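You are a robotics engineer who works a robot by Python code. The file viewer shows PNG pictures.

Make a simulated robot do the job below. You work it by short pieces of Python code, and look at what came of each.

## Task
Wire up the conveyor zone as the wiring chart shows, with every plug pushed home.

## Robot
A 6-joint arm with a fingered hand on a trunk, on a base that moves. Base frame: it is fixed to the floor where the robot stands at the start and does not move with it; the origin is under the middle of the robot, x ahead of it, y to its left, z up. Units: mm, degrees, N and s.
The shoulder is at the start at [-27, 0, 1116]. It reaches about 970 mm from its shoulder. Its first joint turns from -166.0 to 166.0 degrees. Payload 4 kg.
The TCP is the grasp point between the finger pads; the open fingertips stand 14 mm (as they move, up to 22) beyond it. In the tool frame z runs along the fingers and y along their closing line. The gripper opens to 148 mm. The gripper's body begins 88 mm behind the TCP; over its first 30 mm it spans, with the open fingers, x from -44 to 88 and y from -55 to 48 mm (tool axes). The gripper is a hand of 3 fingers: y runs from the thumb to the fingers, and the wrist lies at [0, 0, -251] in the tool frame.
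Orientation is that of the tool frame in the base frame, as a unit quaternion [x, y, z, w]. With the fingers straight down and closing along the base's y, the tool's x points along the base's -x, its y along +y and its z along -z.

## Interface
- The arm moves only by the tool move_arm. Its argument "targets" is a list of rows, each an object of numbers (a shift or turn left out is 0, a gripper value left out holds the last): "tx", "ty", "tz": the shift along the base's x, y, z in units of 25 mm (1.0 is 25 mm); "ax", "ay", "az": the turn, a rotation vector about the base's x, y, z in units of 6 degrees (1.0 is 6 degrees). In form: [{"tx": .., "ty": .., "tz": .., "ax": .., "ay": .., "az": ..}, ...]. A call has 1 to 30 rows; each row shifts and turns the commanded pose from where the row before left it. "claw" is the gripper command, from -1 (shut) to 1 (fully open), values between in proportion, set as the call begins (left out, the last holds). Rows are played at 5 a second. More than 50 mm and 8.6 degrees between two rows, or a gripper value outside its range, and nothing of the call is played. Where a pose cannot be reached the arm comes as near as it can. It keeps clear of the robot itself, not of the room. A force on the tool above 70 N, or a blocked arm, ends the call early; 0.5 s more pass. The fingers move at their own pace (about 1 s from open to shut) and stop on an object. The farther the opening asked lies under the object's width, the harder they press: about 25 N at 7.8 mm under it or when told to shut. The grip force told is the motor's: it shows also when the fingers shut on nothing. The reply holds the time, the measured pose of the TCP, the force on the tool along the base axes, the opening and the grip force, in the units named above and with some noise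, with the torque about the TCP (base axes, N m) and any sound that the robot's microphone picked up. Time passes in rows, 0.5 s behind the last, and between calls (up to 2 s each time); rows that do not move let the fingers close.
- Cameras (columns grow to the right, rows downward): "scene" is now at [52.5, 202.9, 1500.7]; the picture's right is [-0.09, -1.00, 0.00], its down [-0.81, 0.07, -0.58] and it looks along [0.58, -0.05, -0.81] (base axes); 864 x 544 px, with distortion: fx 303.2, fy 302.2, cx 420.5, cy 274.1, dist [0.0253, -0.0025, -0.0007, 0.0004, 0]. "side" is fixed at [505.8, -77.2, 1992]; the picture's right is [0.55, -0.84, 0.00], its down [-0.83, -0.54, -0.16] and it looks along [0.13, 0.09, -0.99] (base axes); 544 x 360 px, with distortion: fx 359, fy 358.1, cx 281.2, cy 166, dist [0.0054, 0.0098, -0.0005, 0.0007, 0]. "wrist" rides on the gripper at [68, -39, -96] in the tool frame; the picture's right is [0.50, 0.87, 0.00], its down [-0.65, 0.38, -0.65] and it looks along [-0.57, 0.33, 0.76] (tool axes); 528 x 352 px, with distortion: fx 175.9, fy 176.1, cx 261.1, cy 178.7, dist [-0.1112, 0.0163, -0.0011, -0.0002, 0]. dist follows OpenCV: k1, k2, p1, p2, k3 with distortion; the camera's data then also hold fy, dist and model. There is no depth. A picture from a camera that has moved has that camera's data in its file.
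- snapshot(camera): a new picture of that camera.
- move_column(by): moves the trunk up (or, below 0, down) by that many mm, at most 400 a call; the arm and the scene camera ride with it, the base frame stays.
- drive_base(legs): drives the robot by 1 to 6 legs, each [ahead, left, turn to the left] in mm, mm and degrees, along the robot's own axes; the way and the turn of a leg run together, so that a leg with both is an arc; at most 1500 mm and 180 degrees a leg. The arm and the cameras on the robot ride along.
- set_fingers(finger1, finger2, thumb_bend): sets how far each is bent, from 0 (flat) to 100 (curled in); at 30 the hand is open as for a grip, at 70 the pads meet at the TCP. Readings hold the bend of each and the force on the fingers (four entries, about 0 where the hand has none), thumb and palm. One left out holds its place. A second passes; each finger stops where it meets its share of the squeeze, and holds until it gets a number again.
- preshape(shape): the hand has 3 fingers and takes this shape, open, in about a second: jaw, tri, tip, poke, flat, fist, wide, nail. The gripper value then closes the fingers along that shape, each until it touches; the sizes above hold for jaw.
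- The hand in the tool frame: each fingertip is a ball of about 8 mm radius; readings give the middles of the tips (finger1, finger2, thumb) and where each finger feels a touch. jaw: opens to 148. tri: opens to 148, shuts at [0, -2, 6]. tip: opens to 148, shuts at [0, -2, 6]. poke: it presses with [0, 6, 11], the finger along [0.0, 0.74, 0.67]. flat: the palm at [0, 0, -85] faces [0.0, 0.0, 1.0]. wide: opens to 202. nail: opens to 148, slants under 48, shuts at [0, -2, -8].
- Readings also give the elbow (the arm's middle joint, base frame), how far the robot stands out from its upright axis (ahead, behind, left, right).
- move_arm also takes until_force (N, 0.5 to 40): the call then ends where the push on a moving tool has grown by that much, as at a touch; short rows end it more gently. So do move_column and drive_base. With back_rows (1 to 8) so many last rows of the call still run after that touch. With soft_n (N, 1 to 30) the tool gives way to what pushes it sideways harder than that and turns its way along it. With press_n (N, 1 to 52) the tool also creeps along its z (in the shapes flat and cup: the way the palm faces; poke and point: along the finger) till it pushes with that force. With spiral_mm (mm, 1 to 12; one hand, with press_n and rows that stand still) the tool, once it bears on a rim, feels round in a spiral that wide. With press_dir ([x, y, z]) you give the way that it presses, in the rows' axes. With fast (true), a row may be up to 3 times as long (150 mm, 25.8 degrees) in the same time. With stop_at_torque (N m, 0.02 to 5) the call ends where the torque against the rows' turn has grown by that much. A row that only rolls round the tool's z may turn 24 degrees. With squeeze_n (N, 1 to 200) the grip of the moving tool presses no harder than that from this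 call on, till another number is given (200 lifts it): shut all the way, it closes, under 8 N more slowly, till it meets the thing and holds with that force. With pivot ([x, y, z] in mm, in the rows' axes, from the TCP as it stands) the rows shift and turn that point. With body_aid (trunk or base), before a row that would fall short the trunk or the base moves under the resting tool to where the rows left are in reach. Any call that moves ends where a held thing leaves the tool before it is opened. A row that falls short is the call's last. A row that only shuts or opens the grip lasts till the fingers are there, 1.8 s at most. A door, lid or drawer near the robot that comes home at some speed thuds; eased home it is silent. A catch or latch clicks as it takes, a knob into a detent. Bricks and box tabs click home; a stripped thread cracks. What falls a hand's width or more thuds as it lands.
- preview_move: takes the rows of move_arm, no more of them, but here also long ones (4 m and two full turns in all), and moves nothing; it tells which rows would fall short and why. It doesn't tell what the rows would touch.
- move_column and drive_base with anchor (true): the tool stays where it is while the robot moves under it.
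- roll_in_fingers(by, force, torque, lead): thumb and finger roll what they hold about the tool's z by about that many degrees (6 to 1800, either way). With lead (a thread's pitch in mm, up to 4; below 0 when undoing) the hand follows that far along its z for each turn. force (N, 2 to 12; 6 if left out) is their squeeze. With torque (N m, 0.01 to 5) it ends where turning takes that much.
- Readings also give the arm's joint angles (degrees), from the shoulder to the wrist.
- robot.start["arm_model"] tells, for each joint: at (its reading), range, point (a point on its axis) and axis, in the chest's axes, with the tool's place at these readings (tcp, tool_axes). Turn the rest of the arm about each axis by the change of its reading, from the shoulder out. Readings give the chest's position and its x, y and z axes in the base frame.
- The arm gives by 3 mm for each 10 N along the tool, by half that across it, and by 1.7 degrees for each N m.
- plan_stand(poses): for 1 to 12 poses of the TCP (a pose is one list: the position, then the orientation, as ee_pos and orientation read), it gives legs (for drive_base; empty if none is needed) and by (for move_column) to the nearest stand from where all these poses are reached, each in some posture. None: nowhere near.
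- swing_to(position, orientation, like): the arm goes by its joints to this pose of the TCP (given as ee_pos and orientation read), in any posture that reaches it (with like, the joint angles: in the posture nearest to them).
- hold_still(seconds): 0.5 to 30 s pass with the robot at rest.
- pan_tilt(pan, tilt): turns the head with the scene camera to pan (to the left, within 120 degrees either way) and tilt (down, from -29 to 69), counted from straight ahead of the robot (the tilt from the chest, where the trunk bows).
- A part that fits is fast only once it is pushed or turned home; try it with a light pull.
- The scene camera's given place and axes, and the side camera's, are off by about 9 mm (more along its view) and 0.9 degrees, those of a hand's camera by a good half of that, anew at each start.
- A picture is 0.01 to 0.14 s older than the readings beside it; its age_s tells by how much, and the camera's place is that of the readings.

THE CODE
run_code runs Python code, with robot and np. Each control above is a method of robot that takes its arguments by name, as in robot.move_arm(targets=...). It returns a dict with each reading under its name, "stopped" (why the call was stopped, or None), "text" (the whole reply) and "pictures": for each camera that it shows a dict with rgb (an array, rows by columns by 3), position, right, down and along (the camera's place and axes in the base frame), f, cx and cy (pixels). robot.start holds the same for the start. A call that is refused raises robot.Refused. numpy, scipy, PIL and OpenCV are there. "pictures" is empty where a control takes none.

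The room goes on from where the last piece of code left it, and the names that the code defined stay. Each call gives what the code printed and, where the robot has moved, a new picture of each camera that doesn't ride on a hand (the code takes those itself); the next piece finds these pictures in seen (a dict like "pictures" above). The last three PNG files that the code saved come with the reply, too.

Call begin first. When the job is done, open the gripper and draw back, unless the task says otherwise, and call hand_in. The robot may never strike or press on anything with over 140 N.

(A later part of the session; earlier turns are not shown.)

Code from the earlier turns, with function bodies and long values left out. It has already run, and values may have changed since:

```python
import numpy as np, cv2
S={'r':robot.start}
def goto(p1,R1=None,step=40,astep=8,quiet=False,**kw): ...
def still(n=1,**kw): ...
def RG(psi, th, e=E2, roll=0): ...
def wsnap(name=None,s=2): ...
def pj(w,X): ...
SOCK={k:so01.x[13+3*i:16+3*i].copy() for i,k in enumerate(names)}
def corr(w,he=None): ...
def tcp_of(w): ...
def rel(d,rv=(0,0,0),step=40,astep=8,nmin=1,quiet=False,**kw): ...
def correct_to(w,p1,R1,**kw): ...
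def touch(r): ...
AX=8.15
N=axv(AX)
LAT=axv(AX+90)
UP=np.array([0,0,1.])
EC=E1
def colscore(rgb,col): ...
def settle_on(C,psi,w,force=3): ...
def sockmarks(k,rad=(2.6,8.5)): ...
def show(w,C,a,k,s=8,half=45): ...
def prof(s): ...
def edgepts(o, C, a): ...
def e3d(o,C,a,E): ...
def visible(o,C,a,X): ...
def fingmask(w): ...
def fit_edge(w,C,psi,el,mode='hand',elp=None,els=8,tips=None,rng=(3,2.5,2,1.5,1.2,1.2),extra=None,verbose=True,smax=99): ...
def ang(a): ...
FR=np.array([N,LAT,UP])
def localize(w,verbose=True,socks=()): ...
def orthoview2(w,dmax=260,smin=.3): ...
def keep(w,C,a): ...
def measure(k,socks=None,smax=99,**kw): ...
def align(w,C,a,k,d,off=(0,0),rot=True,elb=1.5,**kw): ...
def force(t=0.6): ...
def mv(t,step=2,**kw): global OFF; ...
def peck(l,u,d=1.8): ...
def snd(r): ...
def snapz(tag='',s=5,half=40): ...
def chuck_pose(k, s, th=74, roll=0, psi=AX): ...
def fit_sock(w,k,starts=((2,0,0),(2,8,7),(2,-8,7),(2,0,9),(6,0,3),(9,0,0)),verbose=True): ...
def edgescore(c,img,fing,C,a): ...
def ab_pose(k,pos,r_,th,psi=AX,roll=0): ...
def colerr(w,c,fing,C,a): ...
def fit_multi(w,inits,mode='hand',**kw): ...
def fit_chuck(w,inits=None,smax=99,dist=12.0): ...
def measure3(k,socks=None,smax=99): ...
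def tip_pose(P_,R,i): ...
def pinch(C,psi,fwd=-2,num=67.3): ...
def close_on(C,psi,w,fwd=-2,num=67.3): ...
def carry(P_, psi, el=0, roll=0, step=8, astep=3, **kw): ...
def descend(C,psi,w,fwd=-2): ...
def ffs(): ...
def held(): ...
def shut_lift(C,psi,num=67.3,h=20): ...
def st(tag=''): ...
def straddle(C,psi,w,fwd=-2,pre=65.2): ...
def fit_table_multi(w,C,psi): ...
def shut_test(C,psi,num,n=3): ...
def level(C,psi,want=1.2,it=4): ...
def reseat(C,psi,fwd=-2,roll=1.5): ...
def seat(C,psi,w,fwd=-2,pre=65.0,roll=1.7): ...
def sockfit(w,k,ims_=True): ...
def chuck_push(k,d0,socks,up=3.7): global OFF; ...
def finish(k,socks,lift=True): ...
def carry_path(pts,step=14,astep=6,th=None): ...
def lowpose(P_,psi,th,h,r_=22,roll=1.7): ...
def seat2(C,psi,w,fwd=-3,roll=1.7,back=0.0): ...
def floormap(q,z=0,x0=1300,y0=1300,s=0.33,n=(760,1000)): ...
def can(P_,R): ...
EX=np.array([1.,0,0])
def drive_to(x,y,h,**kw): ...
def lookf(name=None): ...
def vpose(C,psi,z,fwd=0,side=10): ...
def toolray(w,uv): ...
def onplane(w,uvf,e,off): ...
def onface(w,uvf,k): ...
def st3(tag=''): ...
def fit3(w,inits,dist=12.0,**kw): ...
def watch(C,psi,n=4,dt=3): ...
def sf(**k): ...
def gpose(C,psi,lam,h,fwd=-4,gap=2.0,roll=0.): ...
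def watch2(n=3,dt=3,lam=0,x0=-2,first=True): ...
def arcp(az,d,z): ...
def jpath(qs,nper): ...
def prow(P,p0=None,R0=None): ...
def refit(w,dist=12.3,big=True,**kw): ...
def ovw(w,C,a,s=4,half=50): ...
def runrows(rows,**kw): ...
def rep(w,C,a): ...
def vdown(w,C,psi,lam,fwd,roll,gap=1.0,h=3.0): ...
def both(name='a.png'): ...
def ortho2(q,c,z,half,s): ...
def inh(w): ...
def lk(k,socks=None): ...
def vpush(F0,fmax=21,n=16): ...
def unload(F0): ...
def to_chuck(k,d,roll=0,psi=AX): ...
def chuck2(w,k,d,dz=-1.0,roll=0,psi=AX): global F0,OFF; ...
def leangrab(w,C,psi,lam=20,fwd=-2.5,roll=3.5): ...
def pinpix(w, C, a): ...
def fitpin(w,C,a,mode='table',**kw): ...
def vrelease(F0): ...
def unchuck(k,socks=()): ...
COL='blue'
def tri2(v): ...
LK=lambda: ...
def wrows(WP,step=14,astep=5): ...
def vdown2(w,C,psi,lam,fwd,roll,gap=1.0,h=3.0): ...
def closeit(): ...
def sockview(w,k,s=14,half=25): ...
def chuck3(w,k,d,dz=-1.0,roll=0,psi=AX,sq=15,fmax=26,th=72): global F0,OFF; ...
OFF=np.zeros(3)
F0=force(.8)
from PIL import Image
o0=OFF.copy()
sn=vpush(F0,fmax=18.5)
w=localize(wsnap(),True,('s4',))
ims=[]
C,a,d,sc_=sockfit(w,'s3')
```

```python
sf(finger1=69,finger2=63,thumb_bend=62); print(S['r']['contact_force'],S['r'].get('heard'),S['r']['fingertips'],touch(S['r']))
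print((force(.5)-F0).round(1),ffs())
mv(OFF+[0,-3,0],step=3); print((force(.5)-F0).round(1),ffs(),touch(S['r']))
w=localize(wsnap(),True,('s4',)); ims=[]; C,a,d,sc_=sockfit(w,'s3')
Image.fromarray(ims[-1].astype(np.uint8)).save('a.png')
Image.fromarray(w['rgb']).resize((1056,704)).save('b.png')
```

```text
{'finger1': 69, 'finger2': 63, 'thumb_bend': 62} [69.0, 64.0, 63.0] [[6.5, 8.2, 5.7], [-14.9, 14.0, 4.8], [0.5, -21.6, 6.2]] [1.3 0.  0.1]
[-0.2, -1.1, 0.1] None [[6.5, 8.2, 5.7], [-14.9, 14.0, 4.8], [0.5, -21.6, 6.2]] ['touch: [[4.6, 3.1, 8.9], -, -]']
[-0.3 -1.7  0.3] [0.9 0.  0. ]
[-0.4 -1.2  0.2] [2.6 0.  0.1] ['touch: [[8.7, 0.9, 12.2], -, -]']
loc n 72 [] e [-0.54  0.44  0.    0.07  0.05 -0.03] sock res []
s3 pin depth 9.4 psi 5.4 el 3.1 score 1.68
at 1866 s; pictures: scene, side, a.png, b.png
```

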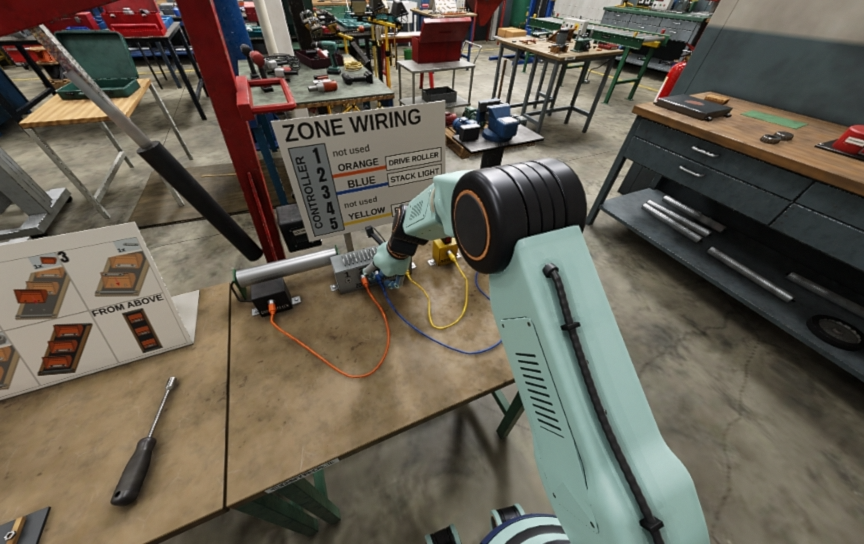

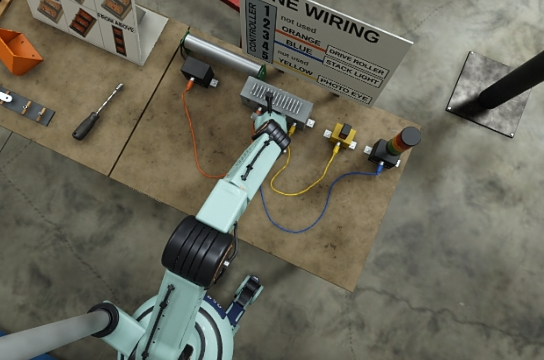

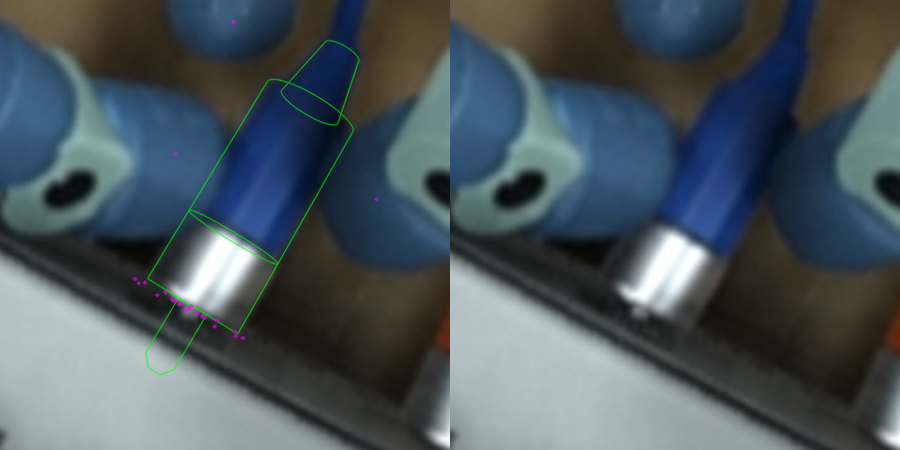

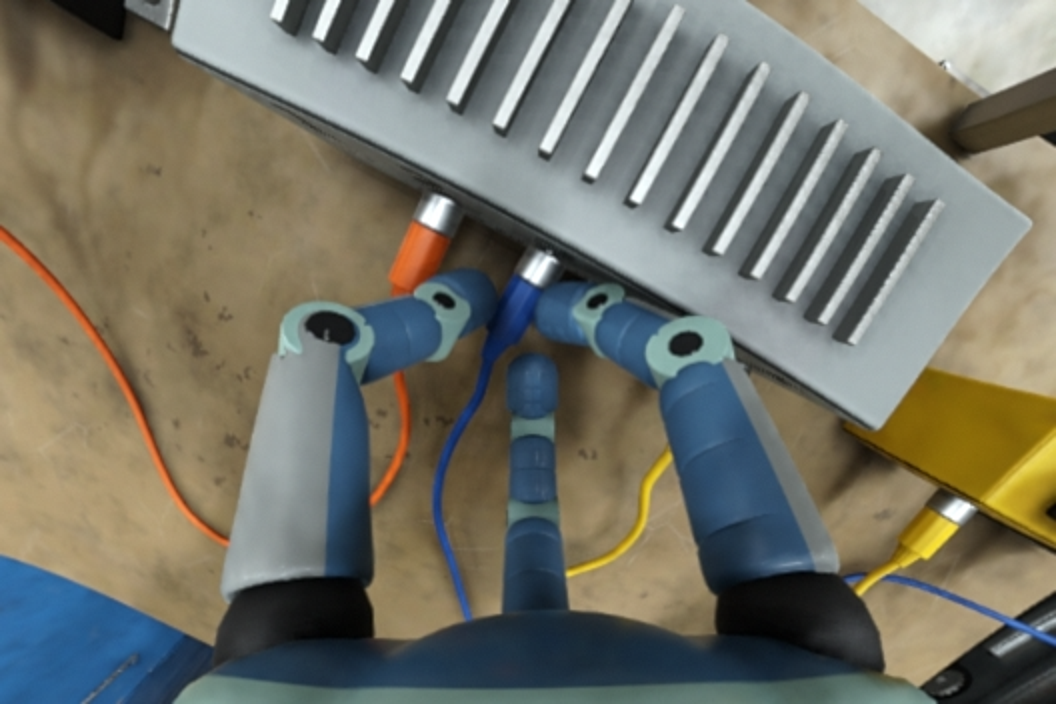

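```python
sf(thumb_bend=60); print((force(.5)-F0).round(1),ffs(),touch(S['r']))
mv(OFF+[0,-2,0.5],step=3); print((force(.5)-F0).round(1),ffs(),touch(S['r']))
mv(OFF+[-2,-1.5,6],step=3); print((force(.5)-F0).round(1),ffs(),touch(S['r']))
mv(OFF+[-4,0,8],step=3); print((force(.5)-F0).round(1),ffs(),touch(S['r']))
mv(OFF+[-16,0,14],step=6); print((force(.5)-F0).round(1),ffs())
w=localize(wsnap(),True,('s4',)); ims=[]; C,a,d,sc_=sockfit(w,'s3')
Image.fromarray(ims[-1].astype(np.uint8)).save('a.png')
Image.fromarray(w['rgb']).resize((1056,704)).save('b.png')
```

```text
{'thumb_bend': 60} [69.0, 63.0, 60.0] [[7.9, 5.2, 7.3], [-17.9, 10.9, 6.4], [-0.4, -26.5, 6.0]] [2.2 0.  0. ]
[-0.2 -1.2  0.4] [3.  0.1 0. ] ['touch: [[41.1, 19.9, -26.1], -, -]']
[ 0.1 -0.6  0.1] [0.1 0.  0. ] []
[-0.1 -0.3  0.6] [0. 0. 0.] []
[ 0.3 -0.1  0.1] [0. 0. 0.] []
[ 0.2 -0.1  0.8] [0.  0.1 0. ]
loc n 53 ['s4'] e [ 0.09  0.43 -0.04  0.03 -0.01  0.07] sock res [ 0.01 -0.05]
s3 pin depth 9.2 psi 5.4 el -0.2 score 1.82
at 1874 s; pictures: scene, side, a.png, b.png
```

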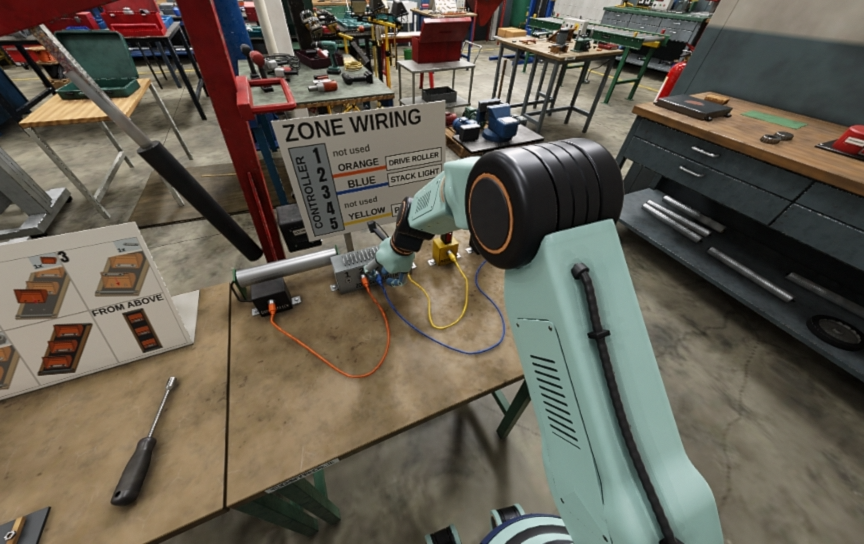

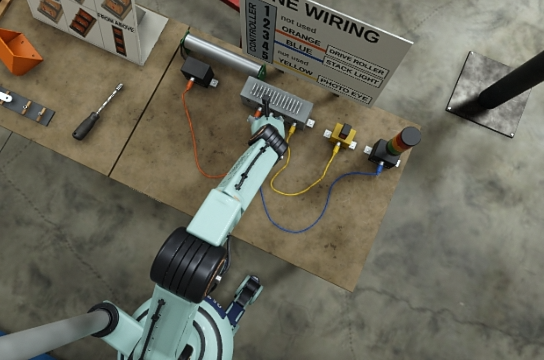

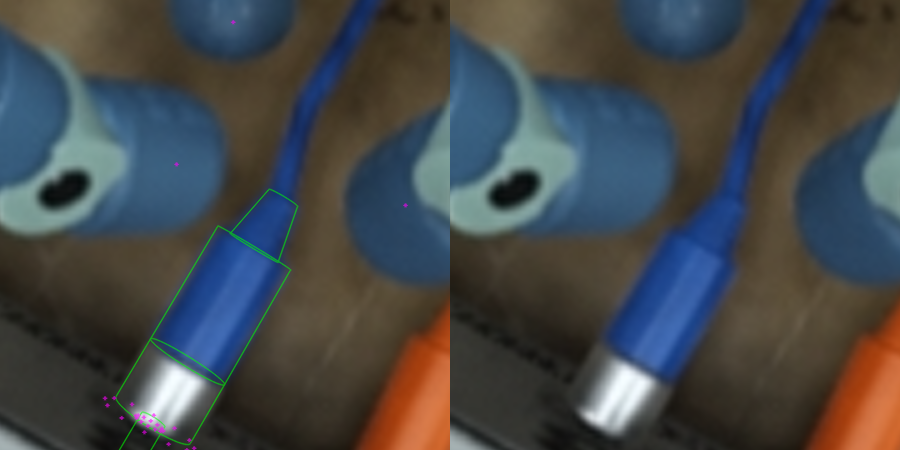

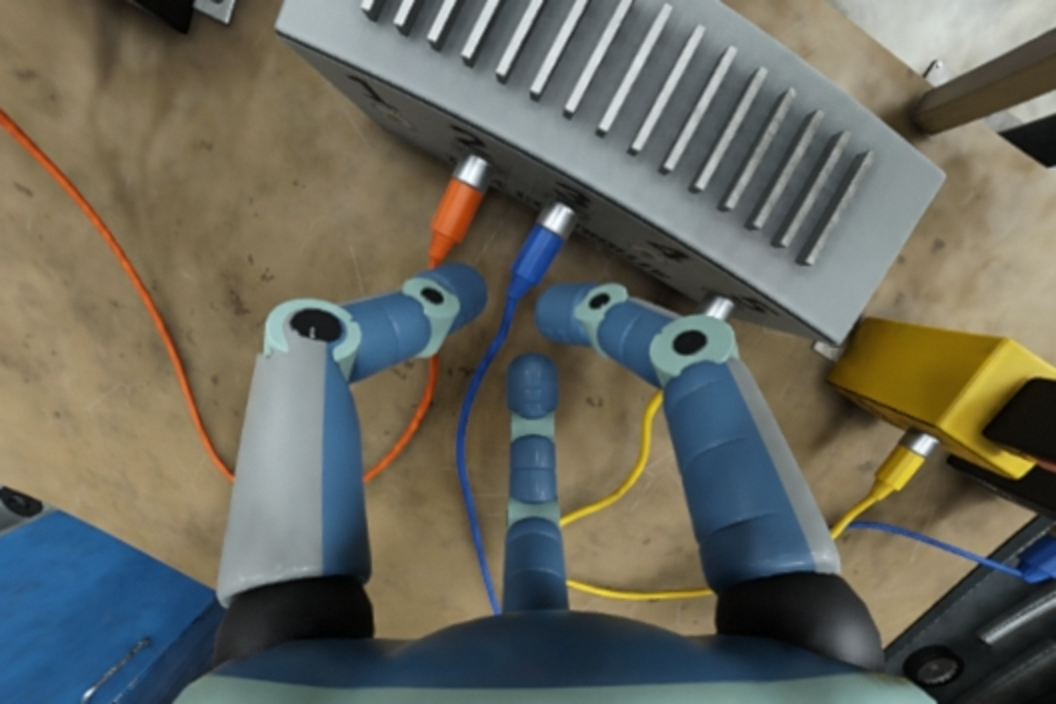

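```python
print(EC,EX)
for roll in (-15,0,15,25):
    p1,R1=chuck_pose('s3',25,72,roll,AX)
    print(roll,[ (FR@R1.apply(v)).round(2) for v in ([.87,.5,0],[-.87,.5,0],[0,-1,0],[0,0,1])])
```

```text
[0.87 0.5  0.  ] [1. 0. 0.]
-15 [array([0.31, 0.25, 0.92]), array([-0.16, -0.96, -0.24]), array([-0.15,  0.71, -0.68]), array([ 0.95, -0.08, -0.3 ])]
0 [array([0.31, 0.  , 0.95]), array([-0.16, -0.87, -0.48]), array([-0.15,  0.87, -0.48]), array([ 0.95,  0.  , -0.31])]
15 [array([ 0.31, -0.25,  0.92]), array([-0.16, -0.71, -0.69]), array([-0.15,  0.96, -0.24]), array([ 0.95,  0.08, -0.3 ])]
25 [array([ 0.31, -0.4 ,  0.87]), array([-0.16, -0.58, -0.8 ]), array([-0.15,  0.99, -0.06]), array([ 0.95,  0.13, -0.28])]
at 1874 s; pictures: none, as the robot has not moved
```

```python
def topcheck(k,col,roll=0,socks=(),back=48,up=30):
    global COL
    COL=col
    goto(SOCK[k]-N*back+[0,0,up],RG(AX,22,EX,roll),step=12,astep=6,quiet=True,claw=-0.6); still(2)
    w=localize(wsnap(),True,socks); C,a,d,sc_=sockfit(w,k,False)
    c=corr(w); print('cam rel',(FR@(c['position']-SOCK[k])).round(1),ffs())
    u=pj(c,SOCK[k]-N*8)[0]; x,y=int(round(u[0])),int(round(u[1])); h=26
    # mean of several frames to lower grain
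    fr=[w['rgb'].astype(np.float32)]+[wsnap()['rgb'].astype(np.float32) for _ in range(3)]
    im=np.mean(fr,0)[max(0,y-h):y+h,max(0,x-h):x+h]
    im=cv2.resize(im,(520,520),interpolation=cv2.INTER_CUBIC); im=255*np.clip(im/255,0,1)**.7
    return w,d,im.astype(np.uint8)
rel([0,0,12],quiet=True)
T={}
for k,col,socks in (('s3','blue',('s4',)),('s2','orange',('s1',)),('s5','yellow',('s4',))):
    T[k]=topcheck(k,col,0,socks,up=34)
Image.fromarray(np.hstack([T[k][2] for k in ('s2','s3','s5')])).save('a.png')
Image.fromarray(T['s3'][0]['rgb']).resize((1056,704)).save('b.png')
```

```text
loc n 125 ['s4'] e [-0.81 -0.7  -0.01 -0.   -0.    0.14] sock res [ 0.02 -0.06]
s3 pin depth 9.1 psi 4.3 el 0.2 score 1.91
cam rel [-27.1  37.7 148.5] [0.  0.1 0.1]
loc n 159 ['s1'] e [-0.12 -0.87  0.95 -0.01 -0.01  0.11] sock res [ 0.07 -0.24]
s2 pin depth 9.6 psi 7.4 el -2.6 score 1.85
cam rel [-25.5  36.9 148.8] [0.  0.1 0. ]
loc n 37 ['s4'] e [-0.42  0.03  0.21  0.02 -0.01  0.03] sock res [ 0. -0.]
s5 pin depth 9.9 psi 8.6 el -1.2 score 1.85
cam rel [-24.   38.7 147.5] [0.1 0.1 0.1]
at 1887 s; pictures: scene, side, a.png, b.png
```

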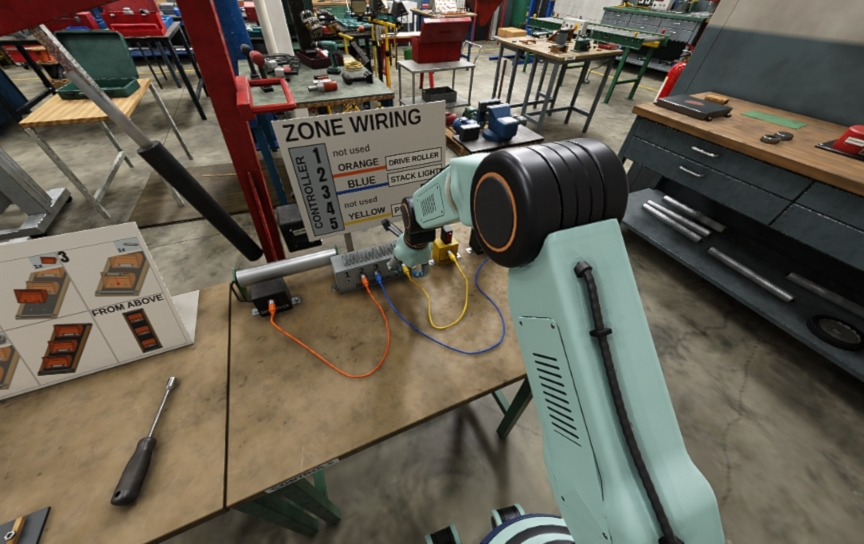

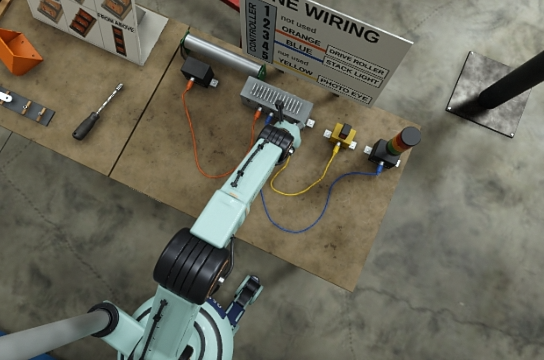

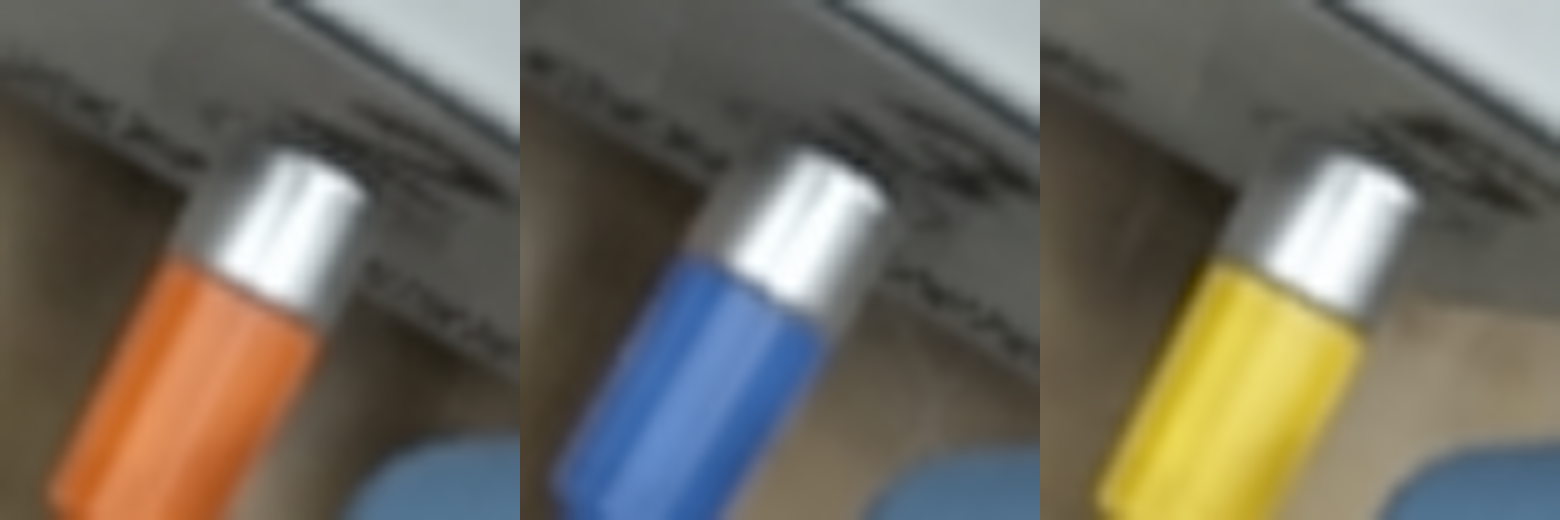

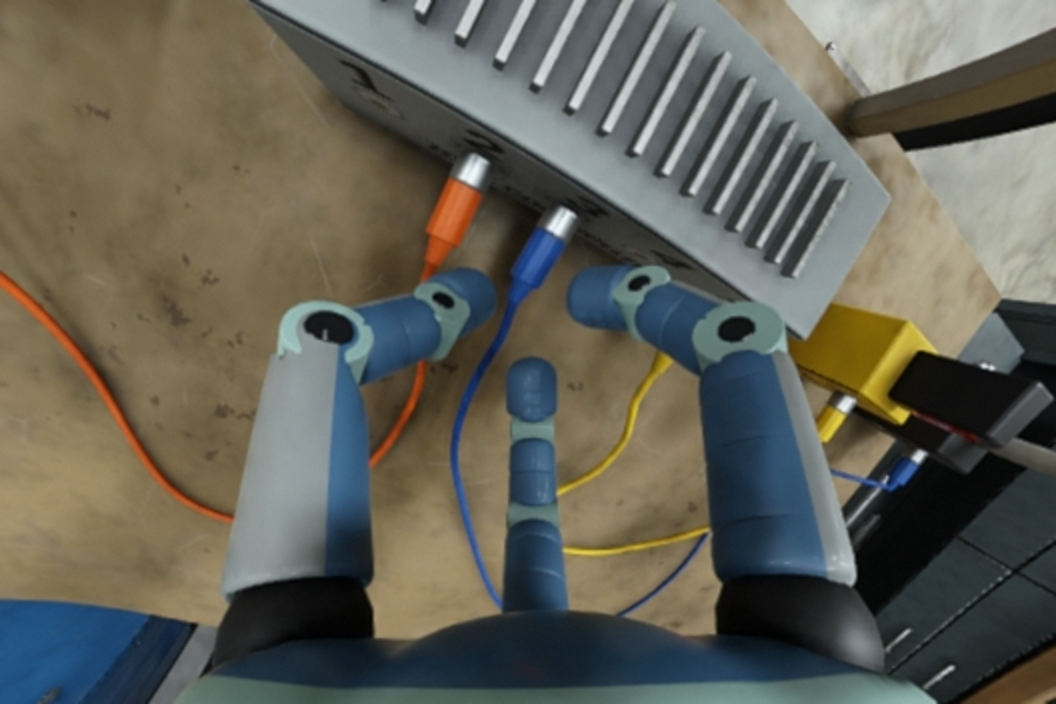

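```python
COL='blue'
rel(-N*10+[0,0,12],quiet=True)
k='s3';roll=22;psi=AX+4;d=9.1;s=34-d
p1,R1=chuck_pose(k,s+10,55,roll,psi); goto(p1+[0,0,42],R1,step=12,astep=6,quiet=True,claw=-0.55); print(ffs(),S['r']['stopped'],S['r']['fingertips'])
w=localize(wsnap(),True,('s4',))
Image.fromarray(w['rgb']).resize((1056,704)).save('b.png')
```

```text
[0.  0.1 0. ] None [[20.8, 12.6, 6.1], [-22.1, 12.7, 6.0], [1.0, -25.3, 5.5]]
loc n 152 ['s4'] e [ 0.11  0.63 -0.12  0.1  -0.02 -0.06] sock res [ 0.14 -0.03]
at 1890 s; pictures: scene, side, b.png
```

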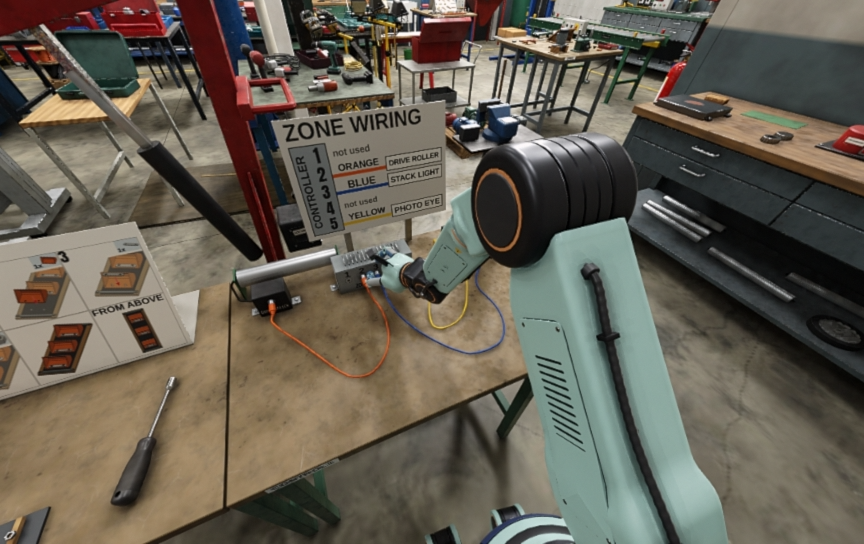

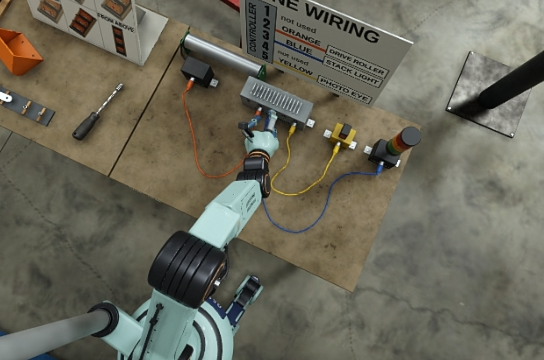

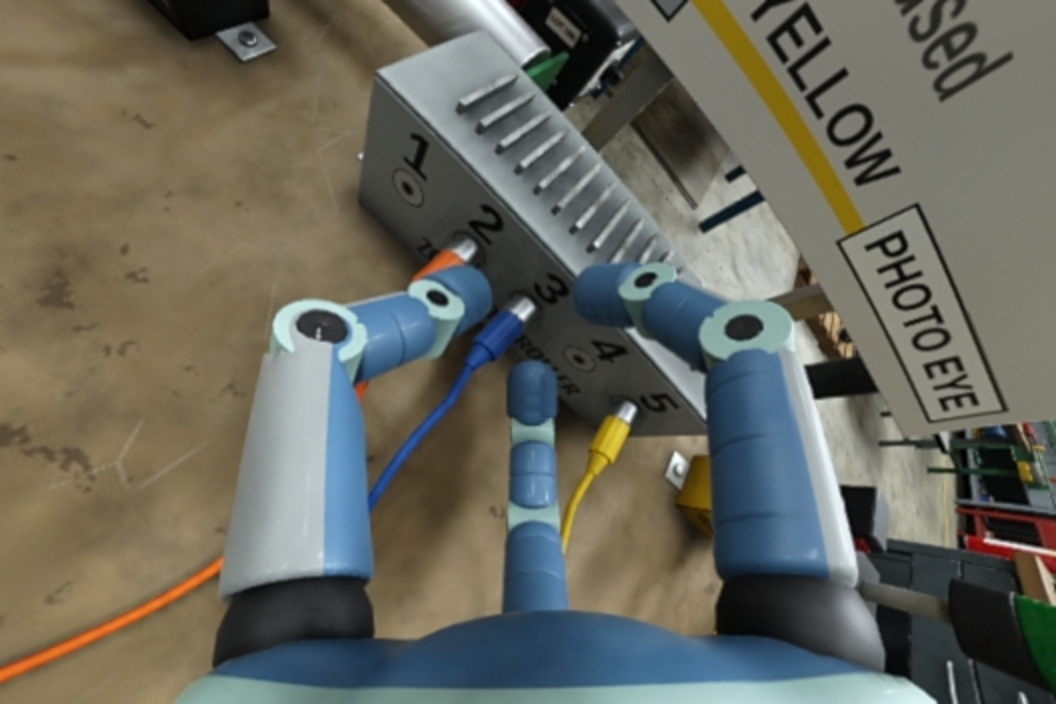

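```python
c=corr(w); p,R=tcp_of(w)
def ray_(c,u):
    from scipy.optimize import fsolve
    f=lambda x:pj(c,c['position']+100*(c['along']+x[0]*c['right']+x[1]*c['down']))[0]-np.array(u)
    x=fsolve(f,[0,0]); v=c['along']+x[0]*c['right']+x[1]*c['down']; return v/np.linalg.norm(v)
o=R.inv().apply(c['position']-p); print(o)
for name,rad,us in (('f1',np.array([.866,.5,0]),[(370.5,164),(322.5,139.5)]),('th',np.array([0,-1.,0]),[(161,163),(218,149)])):
    n=np.cross([0,0,1.],rad); n*=np.sign(n@o)
    for u in us:
        v=R.inv().apply(ray_(c,u)); t=(9-o@n)/(v@n); X=o+t*v; print(name,round(X@rad,1),round(X[2],1))
print(w['tips'])
```

```text
[ 62.32 -38.62 -98.02]
f1 52.5 -43.4
f1 40.8 -12.5
th 53.9 -43.0
th 34.8 -17.1
[[ 20.8  12.6   6.1]
 [-22.1  12.7   6. ]
 [  1.  -25.3   5.5]]
at 1890 s; pictures: none, as the robot has not moved
```

```python
def fpts(rt):
    k_=(rt-25)
    P=np.array([[rt,6],[38+k_*.85,-14],[53+k_*.6,-43],[42,-95]],float); rr=[8,9,11,12]
    out=[]
    for rad in ([.866,.5,0],[-.866,.5,0],[0,-1,0]):
        for i in range(3):
            for t in np.linspace(0,1,8):
                q=P[i]*(1-t)+P[i+1]*t; out.append([*(np.array(rad)*q[0]+[0,0,q[1]]),rr[i]*(1-t)+rr[i+1]*t])
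    return np.array(out)
def plugpts(lat):
    o=[]
    for s in np.arange(0,130,2.):
        r=7.5 if s<=33 else (4.5 if s<=43 else 2.3); z=0 if s<43 else -min(47,((s-43)/14)**2*1.6)
        o.append([-s,lat,z,r])
    return np.array(o)
def clear(k,s,th,roll,psi,rt,nb):
    p1,R1=chuck_pose(k,s,th,roll,psi); F=fpts(rt); X=(R1.apply(F[:,:3])+p1-SOCK[k])@FR.T
    res=[]
    for lat in nb:
        Q=plugpts(lat); D=np.linalg.norm(X[:,None]-Q[None,:,:3],axis=2)-F[:,3:4]-Q[None,:,3]; res.append(D.min())
    return np.round(res,1),round((X[:,2]-F[:,3]).min()+50,1), round(np.degrees(np.arccos(R1.apply([0,0,1.])@N)),1)
for th in (72,68):
  for roll in (-30,-15,0,15,22,30,38):
    for dps in (0,6):
        print(th,roll,dps,clear('s3',25,th,roll,AX+dps,15.5,(40,-80)),clear('s3',25,th,roll,AX+dps,21,(40,-80)))
```

```text
72 -30 0 (array([-6.4, 32.7]), np.float64(11.9), np.float64(18.0)) (array([-7.4, 29.9]), np.float64(9.1), np.float64(18.0))
72 -30 6 (array([ 0.5, 27.2]), np.float64(11.9), np.float64(15.8)) (array([-0.7, 24.4]), np.float64(9.1), np.float64(15.8))
72 -15 0 (array([-10.8,  26.9]), np.float64(21.0), np.float64(18.0)) (array([-11.2,  23.7]), np.float64(18.7), np.float64(18.0))
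72 -15 6 (array([-4.5, 21.2]), np.float64(21.0), np.float64(17.4)) (array([-6.5, 18. ]), np.float64(18.7), np.float64(17.4))
72 0 0 (array([-11.8,  25.8]), np.float64(31.3), np.float64(18.0)) (array([-10.6,  22.9]), np.float64(29.8), np.float64(18.0))
72 0 6 (array([-7. , 20.4]), np.float64(31.3), np.float64(18.9)) (array([-9.5, 17.6]), np.float64(29.8), np.float64(18.9))
72 15 0 (array([-5.7, 28.9]), np.float64(21.0), np.float64(18.0)) (array([-8.5, 27. ]), np.float64(18.7), np.float64(18.0))
72 15 6 (array([-1.6, 22.1]), np.float64(21.0), np.float64(20.4)) (array([-4.7, 20.3]), np.float64(18.7), np.float64(20.4))
72 22 0 (array([-2.3, 30.6]), np.float64(16.6), np.float64(18.0)) (array([-5.2, 29.1]), np.float64(14.0), np.float64(18.0))
72 22 6 (array([ 1.3, 23. ]), np.float64(16.6), np.float64(21.0)) (array([-1.9, 21.6]), np.float64(14.0), np.float64(21.0))
72 30 0 (array([ 1.6, 32.6]), np.float64(11.9), np.float64(18.0)) (array([-1.5, 31.5]), np.float64(9.1), np.float64(18.0))
72 30 6 (array([ 4.7, 24.2]), np.float64(11.9), np.float64(21.6)) (array([ 1.5, 23.3]), np.float64(9.1), np.float64(21.6))
72 38 0 (array([ 4.6, 34.7]), np.float64(7.7), np.float64(18.0)) (array([ 1.1, 34.1]), np.float64(4.7), np.float64(18.0))
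72 38 6 (array([ 6.9, 25.6]), np.float64(7.7), np.float64(22.2)) (array([ 2.9, 25.1]), np.float64(4.7), np.float64(22.2))
68 -30 0 (array([-8.7, 35.8]), np.float64(15.1), np.float64(22.0)) (array([-10.3,  33.2]), np.float64(12.3), np.float64(22.0))
68 -30 6 (array([-1.4, 30.4]), np.float64(15.1), np.float64(19.7)) (array([-2.8, 27.7]), np.float64(12.3), np.float64(19.7))
68 -15 0 (array([-10.4,  28.9]), np.float64(24.6), np.float64(22.0)) (array([-11.5,  25.8]), np.float64(22.4), np.float64(22.0))
68 -15 6 (array([-5.8, 23.2]), np.float64(24.6), np.float64(21.2)) (array([-7.5, 20.1]), np.float64(22.4), np.float64(21.2))
68 0 0 (array([-9.6, 26.1]), np.float64(34.2), np.float64(22.0)) (array([-12. ,  23.2]), np.float64(31.9), np.float64(22.0))
68 0 6 (array([-4.9, 20.6]), np.float64(34.2), np.float64(22.8)) (array([-7.6, 17.6]), np.float64(31.9), np.float64(22.8))
68 15 0 (array([-3.1, 27.9]), np.float64(24.6), np.float64(22.0)) (array([-6.2, 25.8]), np.float64(22.4), np.float64(22.0))
68 15 6 (array([ 0.7, 21.4]), np.float64(24.6), np.float64(24.2)) (array([-2.7, 19.5]), np.float64(22.4), np.float64(24.2))
68 22 0 (array([ 0.1, 29.1]), np.float64(20.0), np.float64(22.0)) (array([-3. , 27.5]), np.float64(17.5), np.float64(22.0))
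68 22 6 (array([ 3.5, 21.8]), np.float64(20.0), np.float64(24.8)) (array([ 0.2, 20.4]), np.float64(17.5), np.float64(24.8))
68 30 0 (array([ 3.5, 30.5]), np.float64(15.1), np.float64(22.0)) (array([-0.1, 29.4]), np.float64(12.3), np.float64(22.0))
68 30 6 (array([ 6.4, 22.4]), np.float64(15.1), np.float64(25.5)) (array([ 2.4, 21.4]), np.float64(12.3), np.float64(25.5))
68 38 0 (array([ 5.8, 31.9]), np.float64(10.7), np.float64(22.0)) (array([ 2. , 31.2]), np.float64(7.7), np.float64(22.0))
68 38 6 (array([ 7.7, 23.1]), np.float64(10.7), np.float64(26.1)) (array([ 3.6, 22.6]), np.float64(7.7), np.float64(26.1))
at 1890 s; pictures: none, as the robot has not moved
```

```python
roll=36;psi=AX+4
dirn=(-np.sin(np.radians(roll))*LAT+np.cos(np.radians(roll))*UP)
p1,R1=chuck_pose(k,s+6,62,roll,psi); correct_to(w,p1+dirn*34,R1,step=8,astep=5,quiet=True,claw=-0.57); print(ffs(),S['r']['stopped'])
still(1); w=localize(wsnap(),True,('s4',))
p1,R1=chuck_pose(k,s+4,66,roll,psi); correct_to(w,p1+dirn*3+LAT*1.0,R1,step=5,astep=3,quiet=True,until_force=2.5); print(ffs(),S['r']['stopped'],touch(S['r']))
still(1); w=localize(wsnap(),True,('s4',)); ims=[]; C,a,d_,sc_=sockfit(w,k)
p,R=tcp_of(w); print((FR@(p-SOCK[k])).round(1))
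Image.fromarray(ims[-1].astype(np.uint8)).save('a.png')
Image.fromarray(w['rgb']).resize((1056,704)).save('b.png')
```

```text
[0.1 0.  0.1] None
loc n 128 ['s4'] e [-0.98  0.42 -0.13  0.04  0.06  0.03] sock res [0.02 0.11]
[0.  0.1 0. ] None []
loc n 125 ['s4'] e [-0.26 -0.28  0.22 -0.14  0.02  0.04] sock res [ 1.49 -0.08]
s3 pin depth 10.1 psi 5.9 el 7.4 score 1.87
[-33.6  -2.4   4.2]
at 1895 s; pictures: scene, side, a.png, b.png
```

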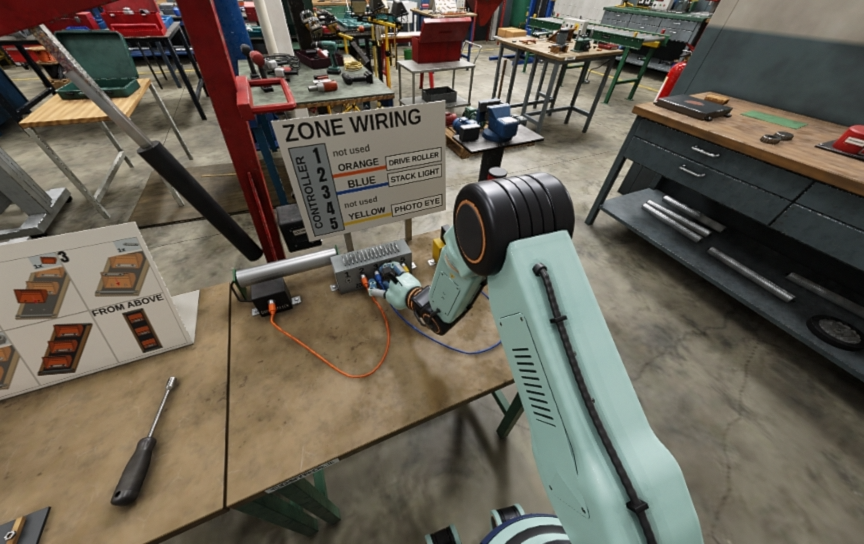

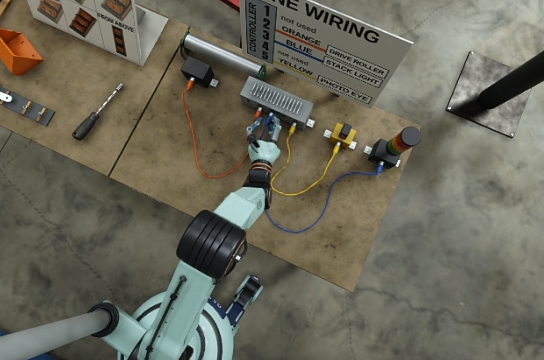

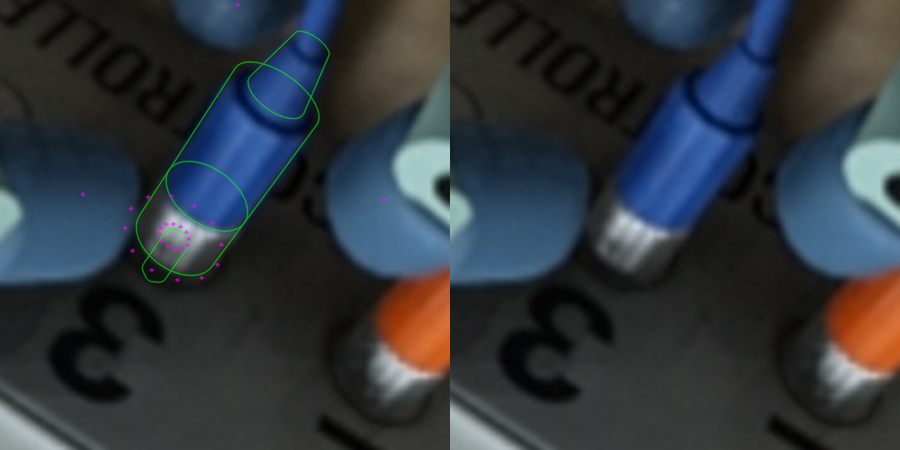

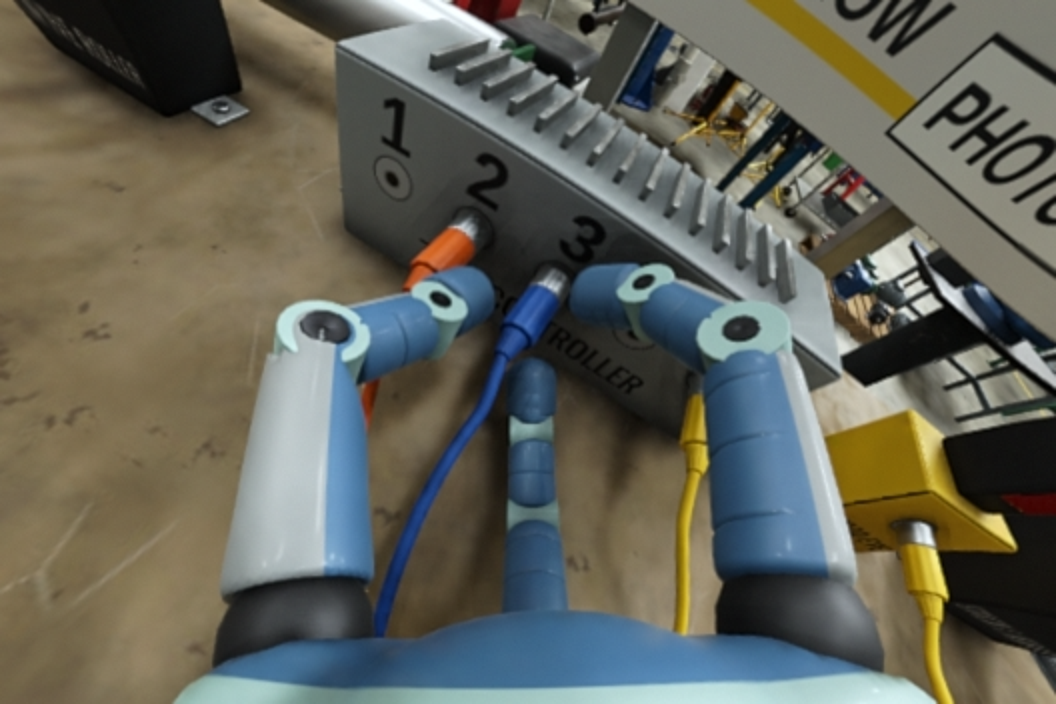

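```python
def chuck4(w,k,d,off,roll=0,psi=AX,sq=15,fmax=21,th=70):
    global OFF,F0
    p1,R1=chuck_pose(k,34-d,th,roll,psi); r=correct_to(w,p1+off,R1,step=3,astep=3,quiet=True,claw=-0.62); still(1); F0=force(.6); print('F0',F0.round(1),ffs(),touch(S['r']))
    if ffs().max()>1.5: print('touching'); return None
    OFF=np.zeros(3); still(2,claw=-0.7)
    still(4,claw=-1,squeeze_n=sq); F=force(.5)-F0; print('closed',F.round(1),ffs(),S['r']['fingertips'],touch(S['r']))
    if ffs().min()<4: return False
    for i in range(20):
        lat=np.clip(F[1:]*0.3,-.8,.8)
        r=mv(OFF+[2.0 if F[0]>-9 else 1.3,*lat]); h=r.get('heard'); F=force(.5)-F0; h=h or S['r'].get('heard'); print(OFF.round(1),F.round(1),ffs(),h)
        if F[0]<-fmax or ffs().min()<4: break
    return True
print(chuck4(w,k,9.3,-dirn*1.0+LAT*.5,roll,psi))
w=localize(wsnap(),True,('s4',)); ims=[]; C,a,d_,sc_=sockfit(w,k)
Image.fromarray(ims[-1].astype(np.uint8)).save('a.png')
Image.fromarray(w['rgb']).resize((1056,704)).save('b.png')
```

```text
F0 [-0.1 -0.   0. ] [0.  0.1 0. ] []
closed [-0.4 -0.8  0.8] [6.5 7.2 7.3] [[9.7, 5.7, 3.3], [-9.8, 6.1, 4.0], [0.3, -14.7, 4.2]] ['touch: [[7.5, 2.8, 5.5], [-5.6, 2.0, 3.6], [-1.1, -10.5, 2.8]]']
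[ 2.  -0.2  0.2] [-3.7 -1.2  0.8] [10.8 11.8 11.1] None
[ 4.  -0.6  0.5] [-7.1 -1.5  1.2] [11.6 12.2 11.4] None
[ 6.  -1.   0.8] [-10.7  -0.5   1.4] [11.3 12.7 12.3] None
[ 7.3 -1.2  1.2] [-11.8  -1.6   0.6] [12.  13.3 12.4] None
[ 8.6 -1.7  1.4] [-14.5  -0.8   0.3] [12.6 14.6 13. ] None
[ 9.9 -1.9  1.5] [-16.3  -0.2   0.2] [12.1 15.  13.4] None
[11.2 -2.   1.6] [-17.4  -2.2   0.5] [13.1 13.8 13. ] None
[12.5 -2.6  1.7] [-18.1  -1.6   0.8] [14.  13.6 13.6] None
[13.8 -3.1  2. ] [-19.4  -0.8   1. ] [14.3 13.6 14. ] None
[15.1 -3.3  2.2] [-20.3  -0.4   1. ] [14.9 13.6 14.6] None
[16.4 -3.5  2.6] [-21.3  -1.6   0.8] [15.6 13.9 14.6] None
True
loc n 111 [] e [0.9  0.43 0.4  0.06 0.04 0.02] sock res []
s3 pin depth 10.6 psi 9.6 el 5.8 score 1.63
at 1911 s; pictures: scene, side, a.png, b.png
```

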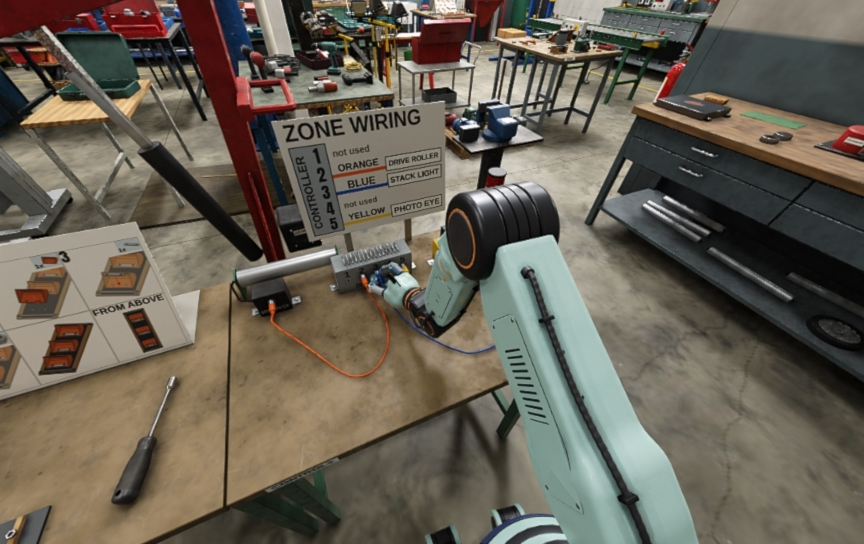

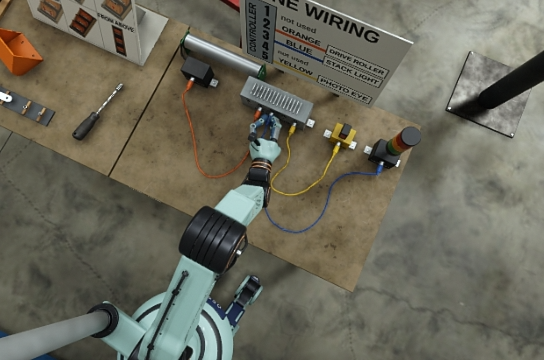

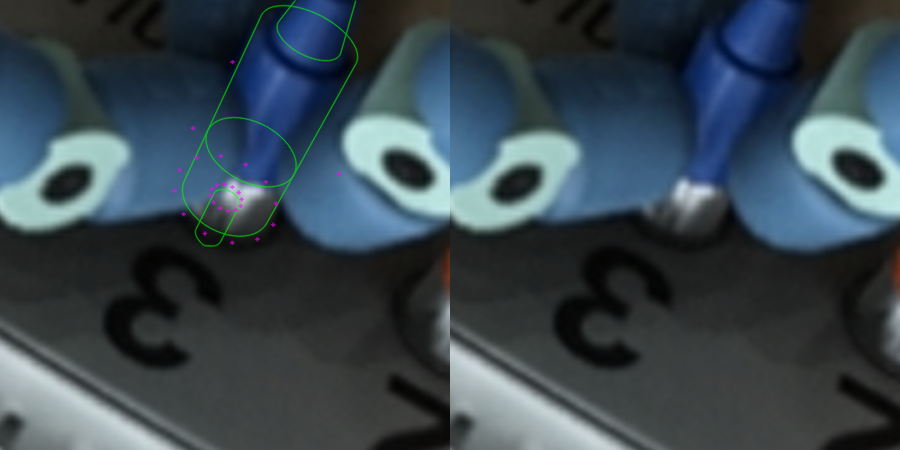

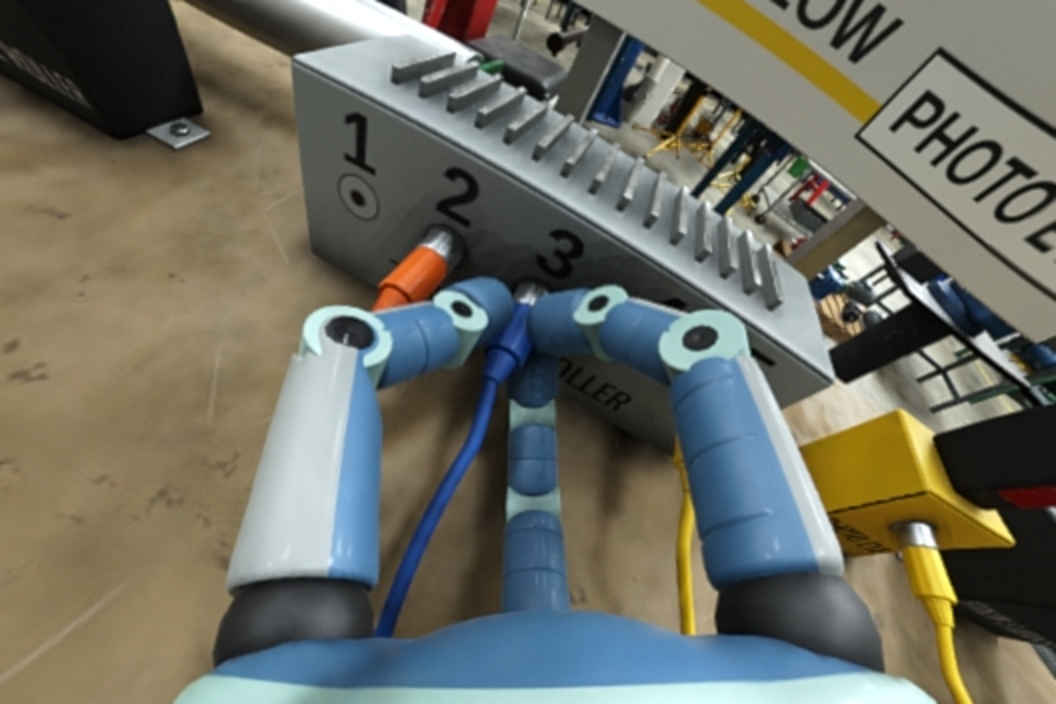

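```python
unload(F0); still(3,claw=-0.6); st3('open'); print(ffs(),touch(S['r']))
mv(OFF+[-4,0,0],step=2); print(ffs())
w=localize(wsnap(),True,('s4',))
p1,R1=chuck_pose(k,s+8,62,roll,psi); correct_to(w,p1+dirn*36,R1,step=5,astep=3,quiet=True,until_force=3); print(ffs(),S['r']['stopped'])
rel([0,0,22],quiet=True)
T['s3b']=topcheck('s3','blue',0,('s4',),up=34)
Image.fromarray(np.hstack([T[k_][2] for k_ in ('s3','s3b')])).save('a.png')
Image.fromarray(T['s3b'][0]['rgb']).resize((1056,704)).save('b.png')
```

```text
[13.4 -4.1  3.2] [-8.5 -1.4  5. ] None
[12.2 -4.4  3.8] [-6.4 -1.9  2.9] None
[11.  -4.9  4.4] [-3.2 -0.7  2.7] None
[ 9.8 -5.1  5. ] [-1.1 -0.2  0.2] None
open 1917.4 F [-0.2, -0.6, 0.2] ff [0.  0.1 0.1] bend [63.0, 63.0, 62.0] tips [[18.1, 11.5, 5.1], [-19.3, 11.1, 5.3], [-0.2, -23.8, 5.7]] z [67.9 32.2 55. ] None
[0.  0.1 0.1] []
[0.1 0.  0. ]
loc n 98 ['s4'] e [ 0.78 -1.51  0.03 -0.05 -0.06 -0.11] sock res [0.12 0.  ]
[0.1 0.  0. ] None
loc n 91 [] e [ 0.81  0.73  0.37  0.14 -0.09 -0.01] sock res []
s3 pin depth 9.6 psi 9.3 el 0.9 score 1.77
cam rel [-55.8  18.8 157.8] [0.1 0.1 0. ]
at 1926 s; pictures: scene, side, a.png, b.png
```

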